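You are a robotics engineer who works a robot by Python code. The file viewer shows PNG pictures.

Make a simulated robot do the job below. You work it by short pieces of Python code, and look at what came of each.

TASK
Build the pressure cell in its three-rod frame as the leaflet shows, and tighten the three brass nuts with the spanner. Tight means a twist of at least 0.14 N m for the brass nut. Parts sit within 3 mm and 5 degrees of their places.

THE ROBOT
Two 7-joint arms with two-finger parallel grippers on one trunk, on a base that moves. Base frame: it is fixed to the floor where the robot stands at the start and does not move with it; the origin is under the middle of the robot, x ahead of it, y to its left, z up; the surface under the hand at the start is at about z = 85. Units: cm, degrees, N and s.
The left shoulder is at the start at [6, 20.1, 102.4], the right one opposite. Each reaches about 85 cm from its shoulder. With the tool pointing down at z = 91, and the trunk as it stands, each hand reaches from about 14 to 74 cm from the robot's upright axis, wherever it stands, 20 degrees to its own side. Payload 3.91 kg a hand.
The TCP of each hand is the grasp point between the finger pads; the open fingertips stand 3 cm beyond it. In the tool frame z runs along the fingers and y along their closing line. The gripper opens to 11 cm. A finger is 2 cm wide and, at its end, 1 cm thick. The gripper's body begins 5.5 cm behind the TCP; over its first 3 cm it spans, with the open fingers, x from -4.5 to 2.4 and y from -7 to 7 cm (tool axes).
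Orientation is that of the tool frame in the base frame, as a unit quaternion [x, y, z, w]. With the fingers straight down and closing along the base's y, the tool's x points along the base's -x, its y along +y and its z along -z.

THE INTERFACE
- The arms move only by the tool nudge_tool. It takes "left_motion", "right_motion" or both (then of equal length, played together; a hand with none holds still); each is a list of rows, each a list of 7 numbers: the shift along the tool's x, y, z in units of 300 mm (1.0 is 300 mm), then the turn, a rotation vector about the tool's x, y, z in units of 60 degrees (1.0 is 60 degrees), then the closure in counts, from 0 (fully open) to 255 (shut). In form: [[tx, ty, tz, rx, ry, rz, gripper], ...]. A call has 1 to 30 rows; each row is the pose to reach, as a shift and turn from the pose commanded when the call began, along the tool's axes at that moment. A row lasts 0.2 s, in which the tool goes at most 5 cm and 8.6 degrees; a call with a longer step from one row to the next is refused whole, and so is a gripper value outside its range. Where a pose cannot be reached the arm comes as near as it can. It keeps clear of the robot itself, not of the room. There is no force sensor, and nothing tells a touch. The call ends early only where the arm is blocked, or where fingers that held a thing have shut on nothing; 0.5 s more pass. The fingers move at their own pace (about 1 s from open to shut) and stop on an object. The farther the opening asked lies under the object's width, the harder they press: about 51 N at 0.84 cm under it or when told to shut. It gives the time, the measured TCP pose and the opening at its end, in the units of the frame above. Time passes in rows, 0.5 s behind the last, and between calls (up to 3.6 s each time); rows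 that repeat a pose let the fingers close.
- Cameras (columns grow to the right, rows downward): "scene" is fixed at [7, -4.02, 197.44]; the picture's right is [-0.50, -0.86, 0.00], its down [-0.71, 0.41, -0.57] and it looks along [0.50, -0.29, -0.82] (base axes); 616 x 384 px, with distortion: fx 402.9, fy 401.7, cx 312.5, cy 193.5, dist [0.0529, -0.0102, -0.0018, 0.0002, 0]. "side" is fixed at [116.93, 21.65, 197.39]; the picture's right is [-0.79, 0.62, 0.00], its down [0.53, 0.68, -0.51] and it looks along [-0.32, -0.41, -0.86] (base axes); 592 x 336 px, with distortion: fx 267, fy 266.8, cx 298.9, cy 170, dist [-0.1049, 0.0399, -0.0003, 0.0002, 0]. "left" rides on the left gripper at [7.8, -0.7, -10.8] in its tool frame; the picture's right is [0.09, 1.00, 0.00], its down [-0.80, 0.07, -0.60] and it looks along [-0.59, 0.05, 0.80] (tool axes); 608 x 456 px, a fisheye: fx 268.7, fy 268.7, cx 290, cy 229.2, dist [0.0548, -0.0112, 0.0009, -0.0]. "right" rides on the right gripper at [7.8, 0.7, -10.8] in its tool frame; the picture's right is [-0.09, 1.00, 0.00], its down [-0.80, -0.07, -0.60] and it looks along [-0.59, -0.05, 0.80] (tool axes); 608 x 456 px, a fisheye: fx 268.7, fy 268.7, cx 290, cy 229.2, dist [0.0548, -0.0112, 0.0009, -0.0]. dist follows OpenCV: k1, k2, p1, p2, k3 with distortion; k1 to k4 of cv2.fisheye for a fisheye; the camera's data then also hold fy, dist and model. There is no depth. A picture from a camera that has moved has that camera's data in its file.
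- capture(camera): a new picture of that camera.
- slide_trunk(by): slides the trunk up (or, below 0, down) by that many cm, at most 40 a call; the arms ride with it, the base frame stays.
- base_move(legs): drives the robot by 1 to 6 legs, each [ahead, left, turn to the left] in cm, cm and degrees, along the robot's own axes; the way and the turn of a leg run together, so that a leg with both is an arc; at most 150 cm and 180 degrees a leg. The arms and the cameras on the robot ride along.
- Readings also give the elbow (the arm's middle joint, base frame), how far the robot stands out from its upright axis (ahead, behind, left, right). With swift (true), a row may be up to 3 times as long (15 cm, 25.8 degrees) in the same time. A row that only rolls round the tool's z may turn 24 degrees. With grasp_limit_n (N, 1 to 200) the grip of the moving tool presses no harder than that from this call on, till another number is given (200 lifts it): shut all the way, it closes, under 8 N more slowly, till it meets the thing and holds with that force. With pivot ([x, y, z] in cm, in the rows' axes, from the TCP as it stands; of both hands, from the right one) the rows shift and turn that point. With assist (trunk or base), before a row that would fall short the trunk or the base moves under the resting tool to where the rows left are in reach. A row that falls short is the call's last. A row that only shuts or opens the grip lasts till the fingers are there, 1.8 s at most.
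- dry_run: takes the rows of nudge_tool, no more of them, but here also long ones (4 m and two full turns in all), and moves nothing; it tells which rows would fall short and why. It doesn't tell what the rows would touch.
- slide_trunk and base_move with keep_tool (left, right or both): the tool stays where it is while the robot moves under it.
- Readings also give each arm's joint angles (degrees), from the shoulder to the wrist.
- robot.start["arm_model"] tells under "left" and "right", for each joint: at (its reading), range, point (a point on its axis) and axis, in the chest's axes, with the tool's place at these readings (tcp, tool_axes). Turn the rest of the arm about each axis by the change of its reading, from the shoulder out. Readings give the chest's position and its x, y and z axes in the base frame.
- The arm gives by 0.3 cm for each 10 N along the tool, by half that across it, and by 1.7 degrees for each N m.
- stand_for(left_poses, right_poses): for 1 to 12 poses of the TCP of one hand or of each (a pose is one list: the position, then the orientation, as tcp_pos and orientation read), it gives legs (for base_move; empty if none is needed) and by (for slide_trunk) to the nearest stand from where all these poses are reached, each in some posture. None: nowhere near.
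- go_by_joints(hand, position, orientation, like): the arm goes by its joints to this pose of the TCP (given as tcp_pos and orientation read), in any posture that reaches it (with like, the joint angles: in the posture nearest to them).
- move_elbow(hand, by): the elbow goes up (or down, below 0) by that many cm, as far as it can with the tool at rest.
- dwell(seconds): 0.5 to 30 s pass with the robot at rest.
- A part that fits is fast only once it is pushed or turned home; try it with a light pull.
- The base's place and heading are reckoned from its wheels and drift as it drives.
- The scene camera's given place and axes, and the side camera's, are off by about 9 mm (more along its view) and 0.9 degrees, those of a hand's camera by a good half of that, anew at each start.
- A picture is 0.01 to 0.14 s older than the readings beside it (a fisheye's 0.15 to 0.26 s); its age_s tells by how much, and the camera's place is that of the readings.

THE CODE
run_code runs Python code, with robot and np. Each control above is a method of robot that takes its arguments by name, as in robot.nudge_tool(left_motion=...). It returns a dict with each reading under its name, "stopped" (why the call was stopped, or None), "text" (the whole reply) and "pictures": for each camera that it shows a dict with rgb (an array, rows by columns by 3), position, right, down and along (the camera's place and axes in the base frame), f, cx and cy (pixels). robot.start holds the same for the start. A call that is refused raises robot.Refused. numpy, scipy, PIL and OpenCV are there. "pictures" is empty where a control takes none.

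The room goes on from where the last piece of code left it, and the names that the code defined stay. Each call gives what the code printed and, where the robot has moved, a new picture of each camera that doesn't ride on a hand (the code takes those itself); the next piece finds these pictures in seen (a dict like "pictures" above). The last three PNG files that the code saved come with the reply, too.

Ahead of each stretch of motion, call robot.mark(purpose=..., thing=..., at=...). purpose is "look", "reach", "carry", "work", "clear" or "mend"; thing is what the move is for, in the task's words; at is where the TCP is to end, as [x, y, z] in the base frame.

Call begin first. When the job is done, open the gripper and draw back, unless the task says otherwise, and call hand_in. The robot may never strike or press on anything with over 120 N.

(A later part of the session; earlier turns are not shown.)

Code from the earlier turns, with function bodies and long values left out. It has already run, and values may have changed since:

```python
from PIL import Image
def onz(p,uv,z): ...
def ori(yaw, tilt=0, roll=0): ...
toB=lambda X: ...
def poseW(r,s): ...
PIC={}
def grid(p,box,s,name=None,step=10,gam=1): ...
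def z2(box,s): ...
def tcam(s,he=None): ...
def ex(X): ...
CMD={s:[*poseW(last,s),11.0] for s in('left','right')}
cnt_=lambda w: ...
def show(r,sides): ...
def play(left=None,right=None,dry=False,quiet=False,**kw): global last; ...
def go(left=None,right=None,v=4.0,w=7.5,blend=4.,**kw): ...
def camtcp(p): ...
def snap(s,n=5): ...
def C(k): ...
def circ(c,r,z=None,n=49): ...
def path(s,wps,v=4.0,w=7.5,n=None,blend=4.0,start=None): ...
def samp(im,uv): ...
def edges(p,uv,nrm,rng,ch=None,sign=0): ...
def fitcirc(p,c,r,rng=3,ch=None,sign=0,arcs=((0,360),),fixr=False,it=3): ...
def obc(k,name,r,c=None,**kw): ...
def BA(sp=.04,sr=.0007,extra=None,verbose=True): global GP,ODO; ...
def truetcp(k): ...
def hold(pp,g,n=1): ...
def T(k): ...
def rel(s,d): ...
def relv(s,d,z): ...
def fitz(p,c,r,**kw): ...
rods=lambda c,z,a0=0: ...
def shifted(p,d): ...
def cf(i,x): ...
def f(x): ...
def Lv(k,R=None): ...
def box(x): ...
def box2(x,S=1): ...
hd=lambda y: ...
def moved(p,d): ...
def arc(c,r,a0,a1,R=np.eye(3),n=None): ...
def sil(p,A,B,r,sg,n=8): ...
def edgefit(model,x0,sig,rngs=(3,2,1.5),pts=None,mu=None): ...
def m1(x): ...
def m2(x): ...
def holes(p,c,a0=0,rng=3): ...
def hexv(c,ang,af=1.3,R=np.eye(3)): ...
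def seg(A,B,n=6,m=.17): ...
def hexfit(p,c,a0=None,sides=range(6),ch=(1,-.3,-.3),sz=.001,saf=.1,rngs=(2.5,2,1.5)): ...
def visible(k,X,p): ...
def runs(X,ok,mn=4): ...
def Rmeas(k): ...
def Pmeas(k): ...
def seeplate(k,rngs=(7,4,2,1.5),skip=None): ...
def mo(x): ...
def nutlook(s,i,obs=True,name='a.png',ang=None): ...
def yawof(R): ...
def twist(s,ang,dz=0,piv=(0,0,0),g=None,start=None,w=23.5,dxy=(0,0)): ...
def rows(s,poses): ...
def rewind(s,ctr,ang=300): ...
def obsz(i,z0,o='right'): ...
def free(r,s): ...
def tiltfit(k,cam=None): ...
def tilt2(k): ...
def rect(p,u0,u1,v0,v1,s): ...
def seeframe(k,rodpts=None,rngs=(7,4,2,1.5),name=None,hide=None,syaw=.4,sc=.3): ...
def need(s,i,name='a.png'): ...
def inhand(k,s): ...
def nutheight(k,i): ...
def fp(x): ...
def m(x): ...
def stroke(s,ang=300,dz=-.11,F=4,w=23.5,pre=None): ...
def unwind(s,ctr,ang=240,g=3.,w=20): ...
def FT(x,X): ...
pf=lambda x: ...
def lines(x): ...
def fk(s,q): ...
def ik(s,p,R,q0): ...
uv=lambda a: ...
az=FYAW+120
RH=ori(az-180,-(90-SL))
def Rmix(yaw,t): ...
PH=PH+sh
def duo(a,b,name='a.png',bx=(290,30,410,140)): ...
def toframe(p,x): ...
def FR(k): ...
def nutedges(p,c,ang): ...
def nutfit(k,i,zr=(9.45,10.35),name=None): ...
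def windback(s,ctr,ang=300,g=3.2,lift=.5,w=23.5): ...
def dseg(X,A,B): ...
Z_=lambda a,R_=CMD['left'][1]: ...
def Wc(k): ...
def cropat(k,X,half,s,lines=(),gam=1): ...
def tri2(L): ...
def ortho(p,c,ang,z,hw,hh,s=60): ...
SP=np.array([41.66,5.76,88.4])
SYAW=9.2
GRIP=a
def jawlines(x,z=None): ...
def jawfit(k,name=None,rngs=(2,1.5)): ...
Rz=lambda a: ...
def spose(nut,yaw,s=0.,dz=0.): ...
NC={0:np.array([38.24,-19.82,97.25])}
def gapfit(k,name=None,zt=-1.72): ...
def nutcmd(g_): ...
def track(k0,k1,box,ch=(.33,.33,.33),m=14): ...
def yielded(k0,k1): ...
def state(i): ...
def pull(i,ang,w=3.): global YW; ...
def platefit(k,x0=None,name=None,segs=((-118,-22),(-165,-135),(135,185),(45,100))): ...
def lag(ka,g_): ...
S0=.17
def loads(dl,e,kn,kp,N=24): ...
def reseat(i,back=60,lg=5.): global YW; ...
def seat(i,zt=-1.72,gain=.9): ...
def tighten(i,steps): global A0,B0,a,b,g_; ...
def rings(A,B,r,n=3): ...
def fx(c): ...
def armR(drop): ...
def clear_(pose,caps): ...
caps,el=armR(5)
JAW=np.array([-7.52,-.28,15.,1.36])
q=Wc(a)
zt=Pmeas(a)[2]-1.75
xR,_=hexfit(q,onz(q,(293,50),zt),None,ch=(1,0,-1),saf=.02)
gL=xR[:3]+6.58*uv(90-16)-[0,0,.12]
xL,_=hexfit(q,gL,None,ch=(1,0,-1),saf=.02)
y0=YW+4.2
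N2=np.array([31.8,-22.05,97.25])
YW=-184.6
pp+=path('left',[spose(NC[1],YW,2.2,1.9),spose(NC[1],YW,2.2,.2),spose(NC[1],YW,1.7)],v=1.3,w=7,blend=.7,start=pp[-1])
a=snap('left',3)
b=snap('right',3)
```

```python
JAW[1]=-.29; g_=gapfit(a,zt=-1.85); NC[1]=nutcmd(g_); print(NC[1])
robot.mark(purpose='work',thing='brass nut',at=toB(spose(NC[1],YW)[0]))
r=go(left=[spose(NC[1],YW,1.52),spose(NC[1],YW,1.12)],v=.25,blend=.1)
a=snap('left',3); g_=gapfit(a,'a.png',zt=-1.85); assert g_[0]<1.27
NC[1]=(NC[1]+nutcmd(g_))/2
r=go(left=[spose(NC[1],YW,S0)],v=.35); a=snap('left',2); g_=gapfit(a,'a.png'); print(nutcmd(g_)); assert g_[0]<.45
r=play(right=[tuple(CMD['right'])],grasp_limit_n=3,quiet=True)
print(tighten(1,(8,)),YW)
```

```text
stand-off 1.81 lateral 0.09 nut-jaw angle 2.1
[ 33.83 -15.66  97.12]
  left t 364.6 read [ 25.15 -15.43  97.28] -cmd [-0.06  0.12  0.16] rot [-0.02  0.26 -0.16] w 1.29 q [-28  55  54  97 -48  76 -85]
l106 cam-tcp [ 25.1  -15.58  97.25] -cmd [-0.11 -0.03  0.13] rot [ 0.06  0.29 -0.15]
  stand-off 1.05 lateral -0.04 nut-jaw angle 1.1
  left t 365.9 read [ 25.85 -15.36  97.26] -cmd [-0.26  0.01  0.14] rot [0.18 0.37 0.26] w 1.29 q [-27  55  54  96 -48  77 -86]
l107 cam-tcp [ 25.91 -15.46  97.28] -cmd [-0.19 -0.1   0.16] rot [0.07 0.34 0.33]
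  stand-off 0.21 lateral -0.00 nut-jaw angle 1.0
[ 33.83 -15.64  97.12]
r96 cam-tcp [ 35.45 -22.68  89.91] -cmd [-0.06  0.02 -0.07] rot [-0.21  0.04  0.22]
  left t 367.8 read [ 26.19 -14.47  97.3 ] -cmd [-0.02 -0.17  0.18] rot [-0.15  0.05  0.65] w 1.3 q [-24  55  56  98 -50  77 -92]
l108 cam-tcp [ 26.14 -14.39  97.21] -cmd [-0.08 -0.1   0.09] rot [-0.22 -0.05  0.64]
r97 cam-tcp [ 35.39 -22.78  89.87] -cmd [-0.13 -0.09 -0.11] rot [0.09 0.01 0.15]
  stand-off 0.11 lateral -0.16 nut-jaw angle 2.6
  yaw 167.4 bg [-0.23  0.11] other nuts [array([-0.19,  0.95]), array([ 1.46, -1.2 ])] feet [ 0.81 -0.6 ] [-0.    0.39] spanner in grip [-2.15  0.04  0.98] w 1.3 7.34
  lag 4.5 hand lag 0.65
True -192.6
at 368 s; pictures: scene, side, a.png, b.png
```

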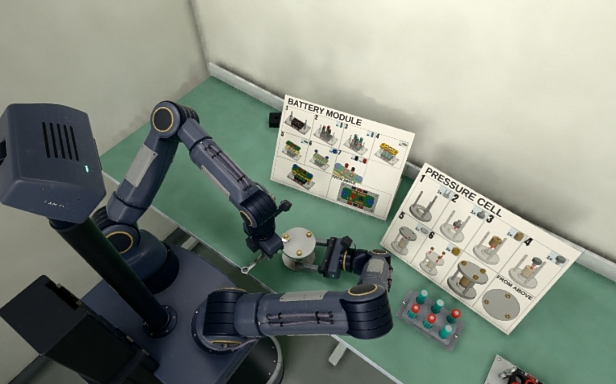

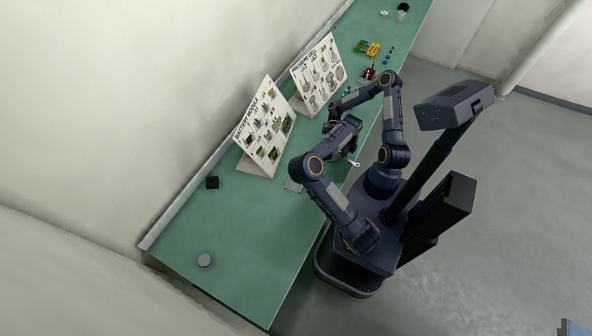

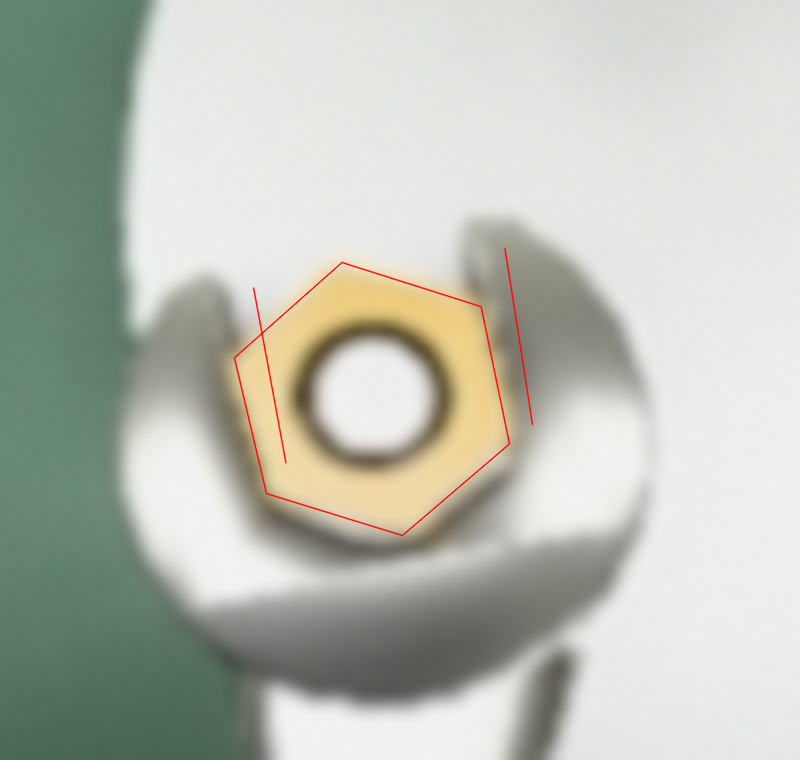

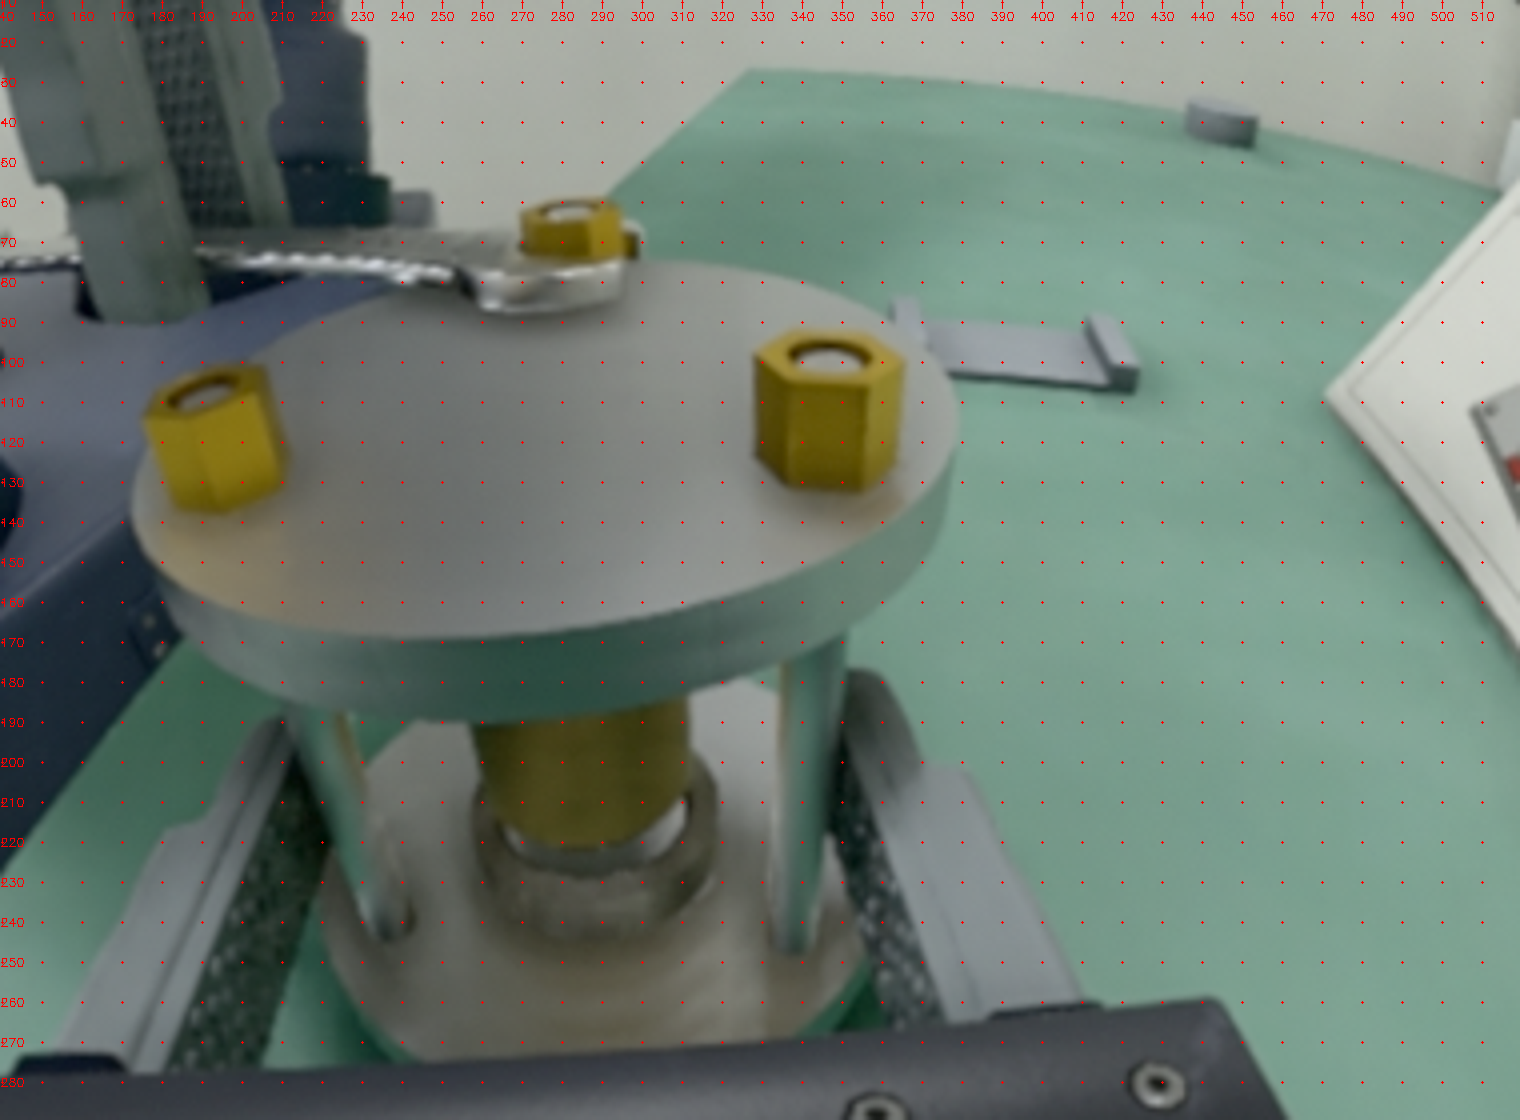

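```python
robot.mark(purpose='carry',thing='spanner',at=toB(SP))
y0=YW+3.4
r=go(left=[spose(NC[1],y0,.25),spose(NC[1],y0,1.0,1.7)],v=.7,w=4,blend=.1)
assert np.linalg.norm(poseW(r,'left')[0]-CMD['left'][0])<.45 and 1.2<r['left_width']<1.4
pl=path('left',[((29,-10,101.5),ori(-160),0.),((36,0,100),ori(-70),0.),(SP+[0,0,5],ori(4),0.),(SP+[0,0,.9],ori(SYAW),0.)],v=1.8,w=8.3,blend=1.5)
pr=[(PH,RH,10.4)]*7; back=-uv(az)
pr+=path('right',[(PH+4.5*back+[0,0,1],RH,10.4),(PH+8*back+[0,0,9],RH,10.4)],v=1.2,blend=2,start=pr[-1])
print(len(pl),len(pr))
r=play(left=pl,right=pr)
a=snap('left',3); b=snap('right',3)
Image.fromarray(np.vstack([ortho(Wc(k),[41.69,5.78],9.4,85.95,10,3,70) for k in(GRIP,a)])).save('a.png')
Image.fromarray(np.hstack([PIC[a]['rgb'],PIC[b]['rgb']])).resize((1824,684),Image.BICUBIC).save('b.png')
```

```text
left t 369.5 read [ 25.3  -14.81  98.99] -cmd [-0.02  0.02  0.17] rot [-0.05  0.1  -0.14] w 1.3 q [-26  54  57  97 -48  79 -90]
29 21
  left t 375.6 read [41.6   5.62 89.33] -cmd [-0.06 -0.14  0.03] rot [0.02 0.16 0.05] w 1.3 q [-17  37   9 106 -31  51  57]
  right t 375.6 read [ 38.11 -30.22  99.02] -cmd [0.08 0.07 0.03] rot [-0.11  0.04  0.26] w 10.38 q [ 56  40  34  85  18 102  52]
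l109 cam-tcp [41.66  5.65 89.26] -cmd [-0.   -0.11 -0.04] rot [0.07 0.25 0.04]
r98 cam-tcp [ 38.04 -30.3   98.97] -cmd [ 0.01 -0.01 -0.01] rot [0.08 0.06 0.09]
at 376 s; pictures: scene, side, a.png, b.png
```

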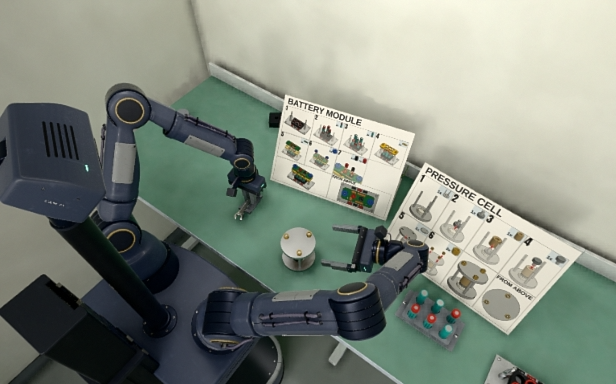

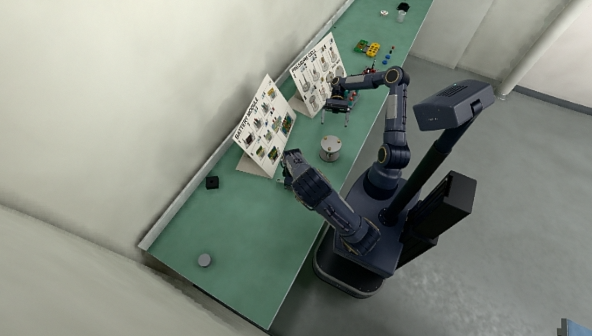

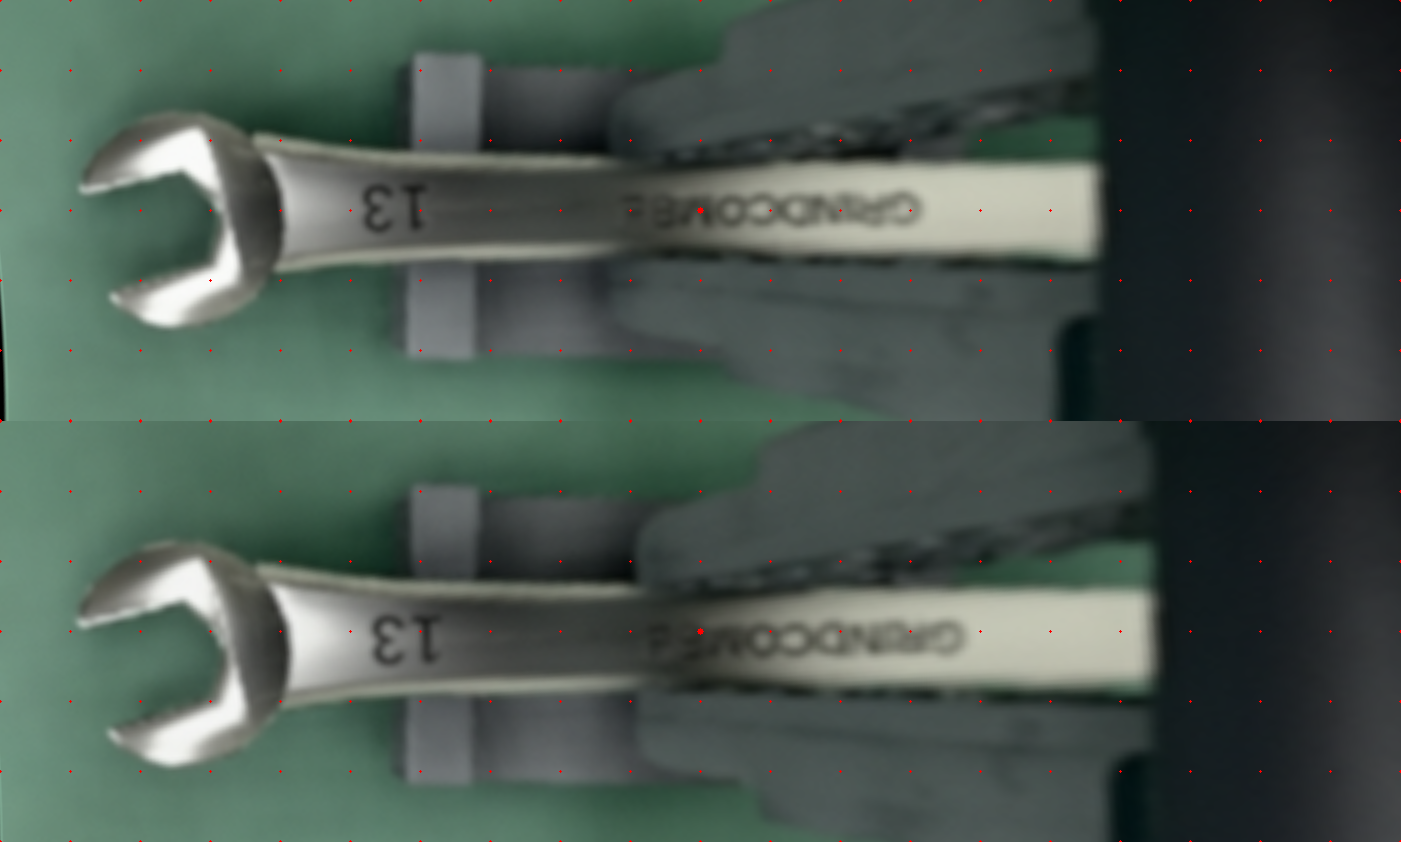

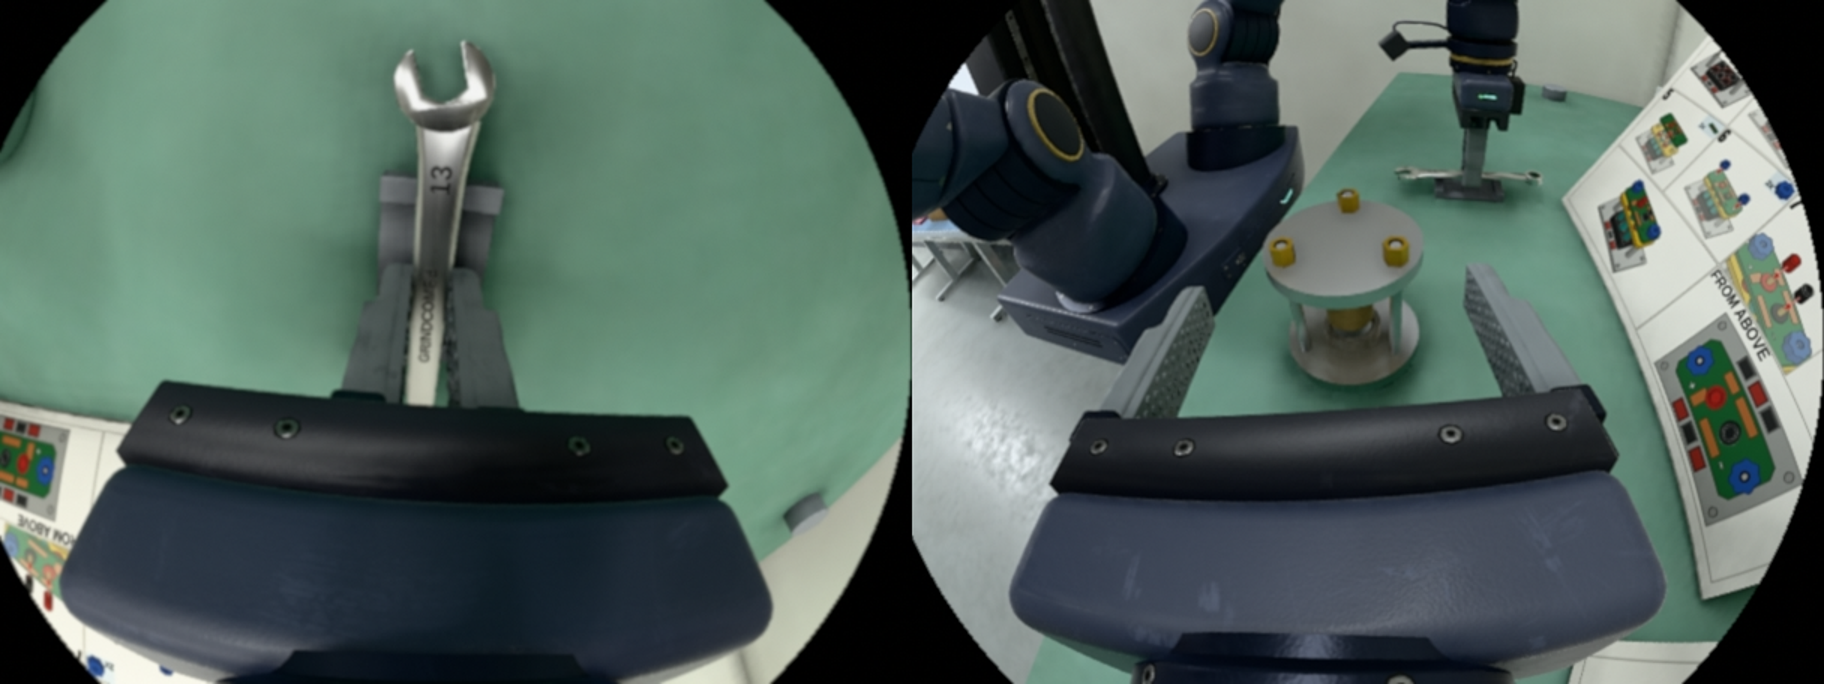

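```python
pd_=SP+[-.05,.06,.05]
r=go(left=[(pd_,None,None)],v=.35)
robot.mark(purpose='clear',thing='spanner',at=toB(np.array([39,2,100.])))
r=play(left=[(pd_,CMD['left'][1],3.2)]); assert r['left_width']>2.6
r=go(left=[(pd_+[0,0,4.5],None,4.),((39,2,100.),None,9.)],v=2.5,blend=2)
a=snap('left'); b=snap('right')
Image.fromarray(np.hstack([PIC[a]['rgb'],PIC[b]['rgb']])).resize((1824,684),Image.BICUBIC).save('b.png')
PC=np.array([34.45,-19.25,94.3]); FYAW=-19; p,x1=seeframe(a,name='a.png')
grid(PIC[b],(215,95,445,275),6,'c.png',gam=.75)
```

```text
left t 377.0 read [41.53  5.89 88.66] -cmd [-0.08  0.07  0.21] rot [ 0.13  0.39 -0.05] w 1.3 q [-16  38   9 106 -32  50  57]
  left t 377.8 read [41.72  5.92 88.41] -cmd [ 0.11  0.1  -0.04] rot [ 0.    0.   -0.05] w 3.15 q [-16  38   9 107 -32  49  57]
  left t 379.8 read [ 38.9    2.04 100.15] -cmd [-0.1   0.04  0.15] rot [ 0.14 -0.18  0.3 ] w 8.88 q [-23  28  16 100 -25  68  60]
l110 cam-tcp [ 38.94   1.95 100.25] -cmd [-0.06 -0.05  0.25] rot [ 0.16 -0.05  0.2 ]
r99 cam-tcp [ 38.04 -30.3   98.97] -cmd [ 0.01 -0.01 -0.01] rot [0.08 0.07 0.09]
  frame [ 34.77 -19.37  94.24] +- [0.02 0.04 0.06] off [-0.05  0.04  0.03] tilt [-0.82 -0.34] yaw -19.00
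at 380 s; pictures: scene, side, b.png, a.png, c.png
```

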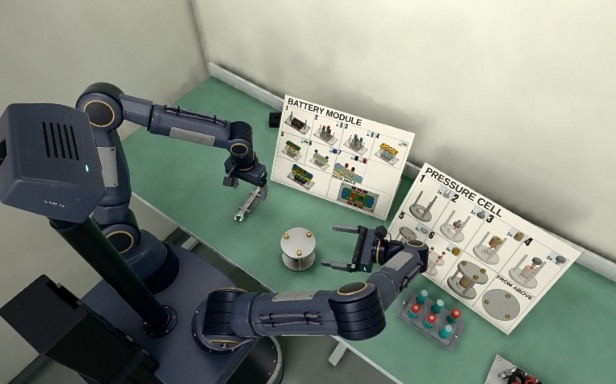

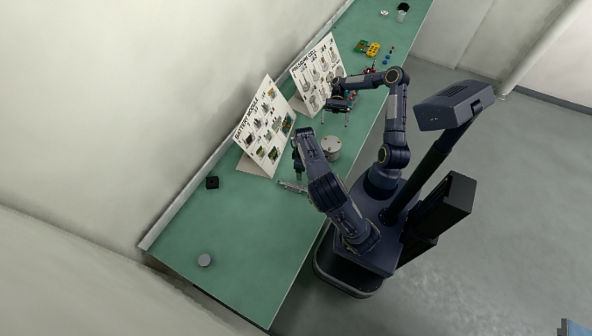

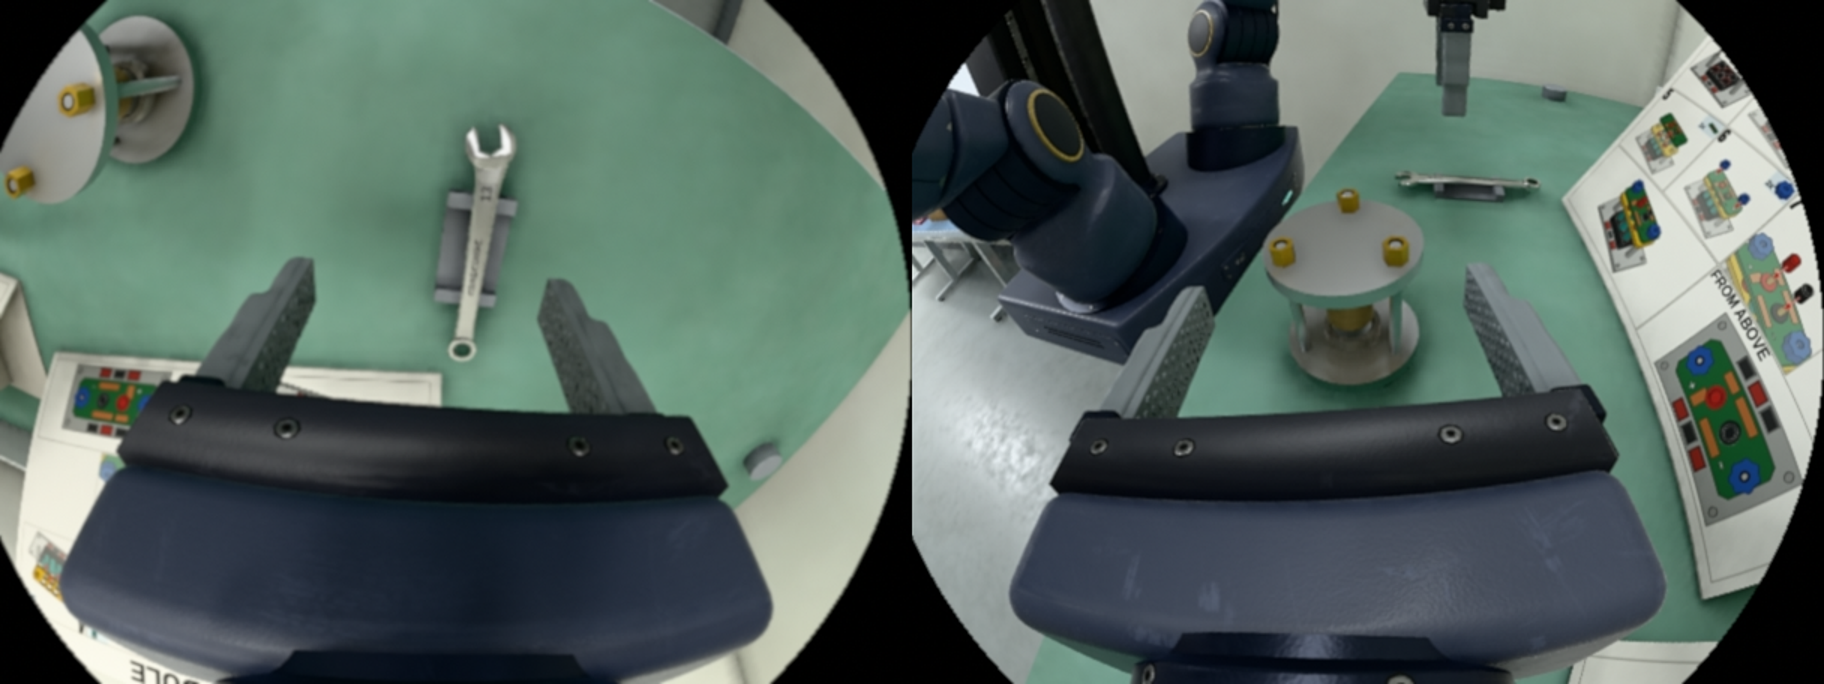

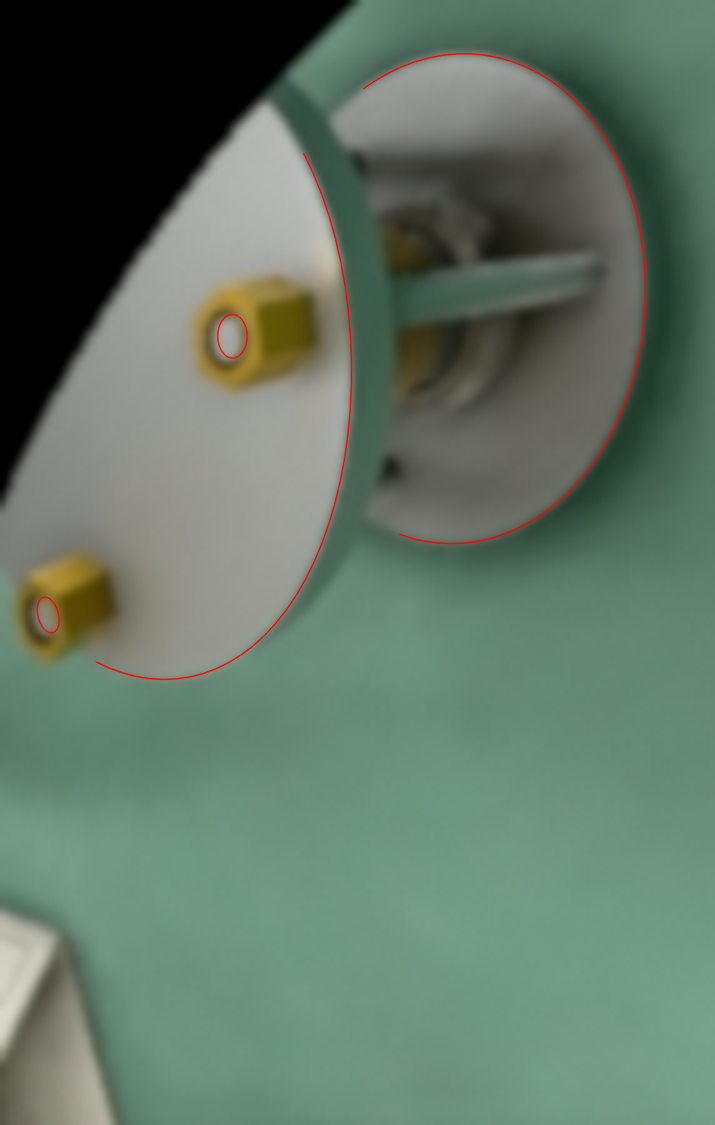

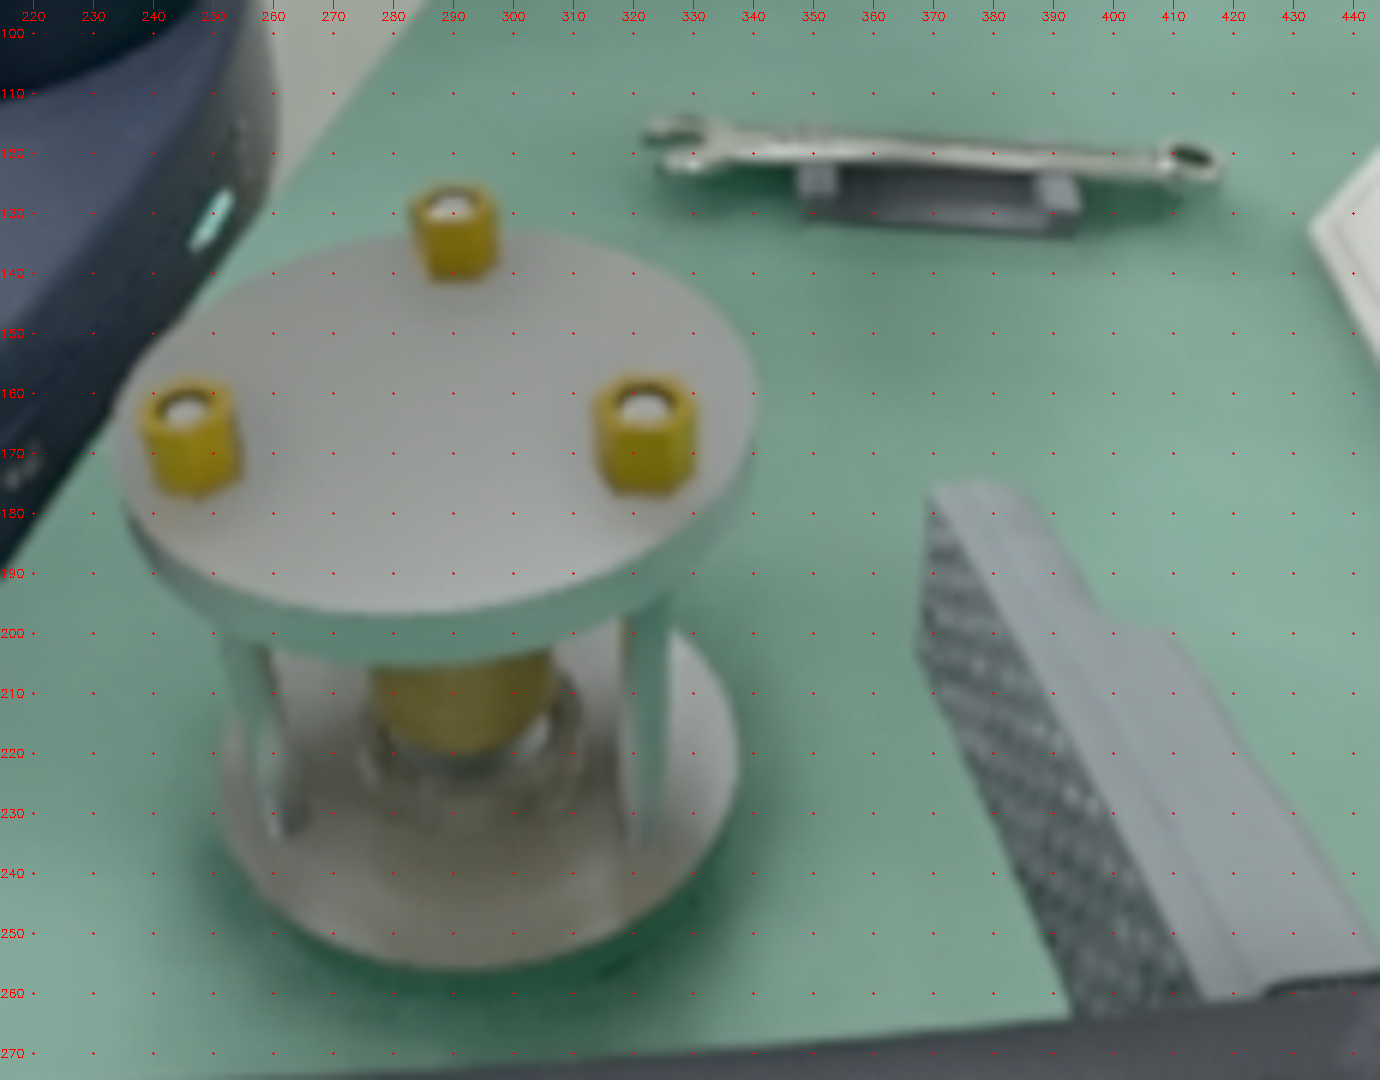

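Request:
hand_in()

```text
Handed in.
```

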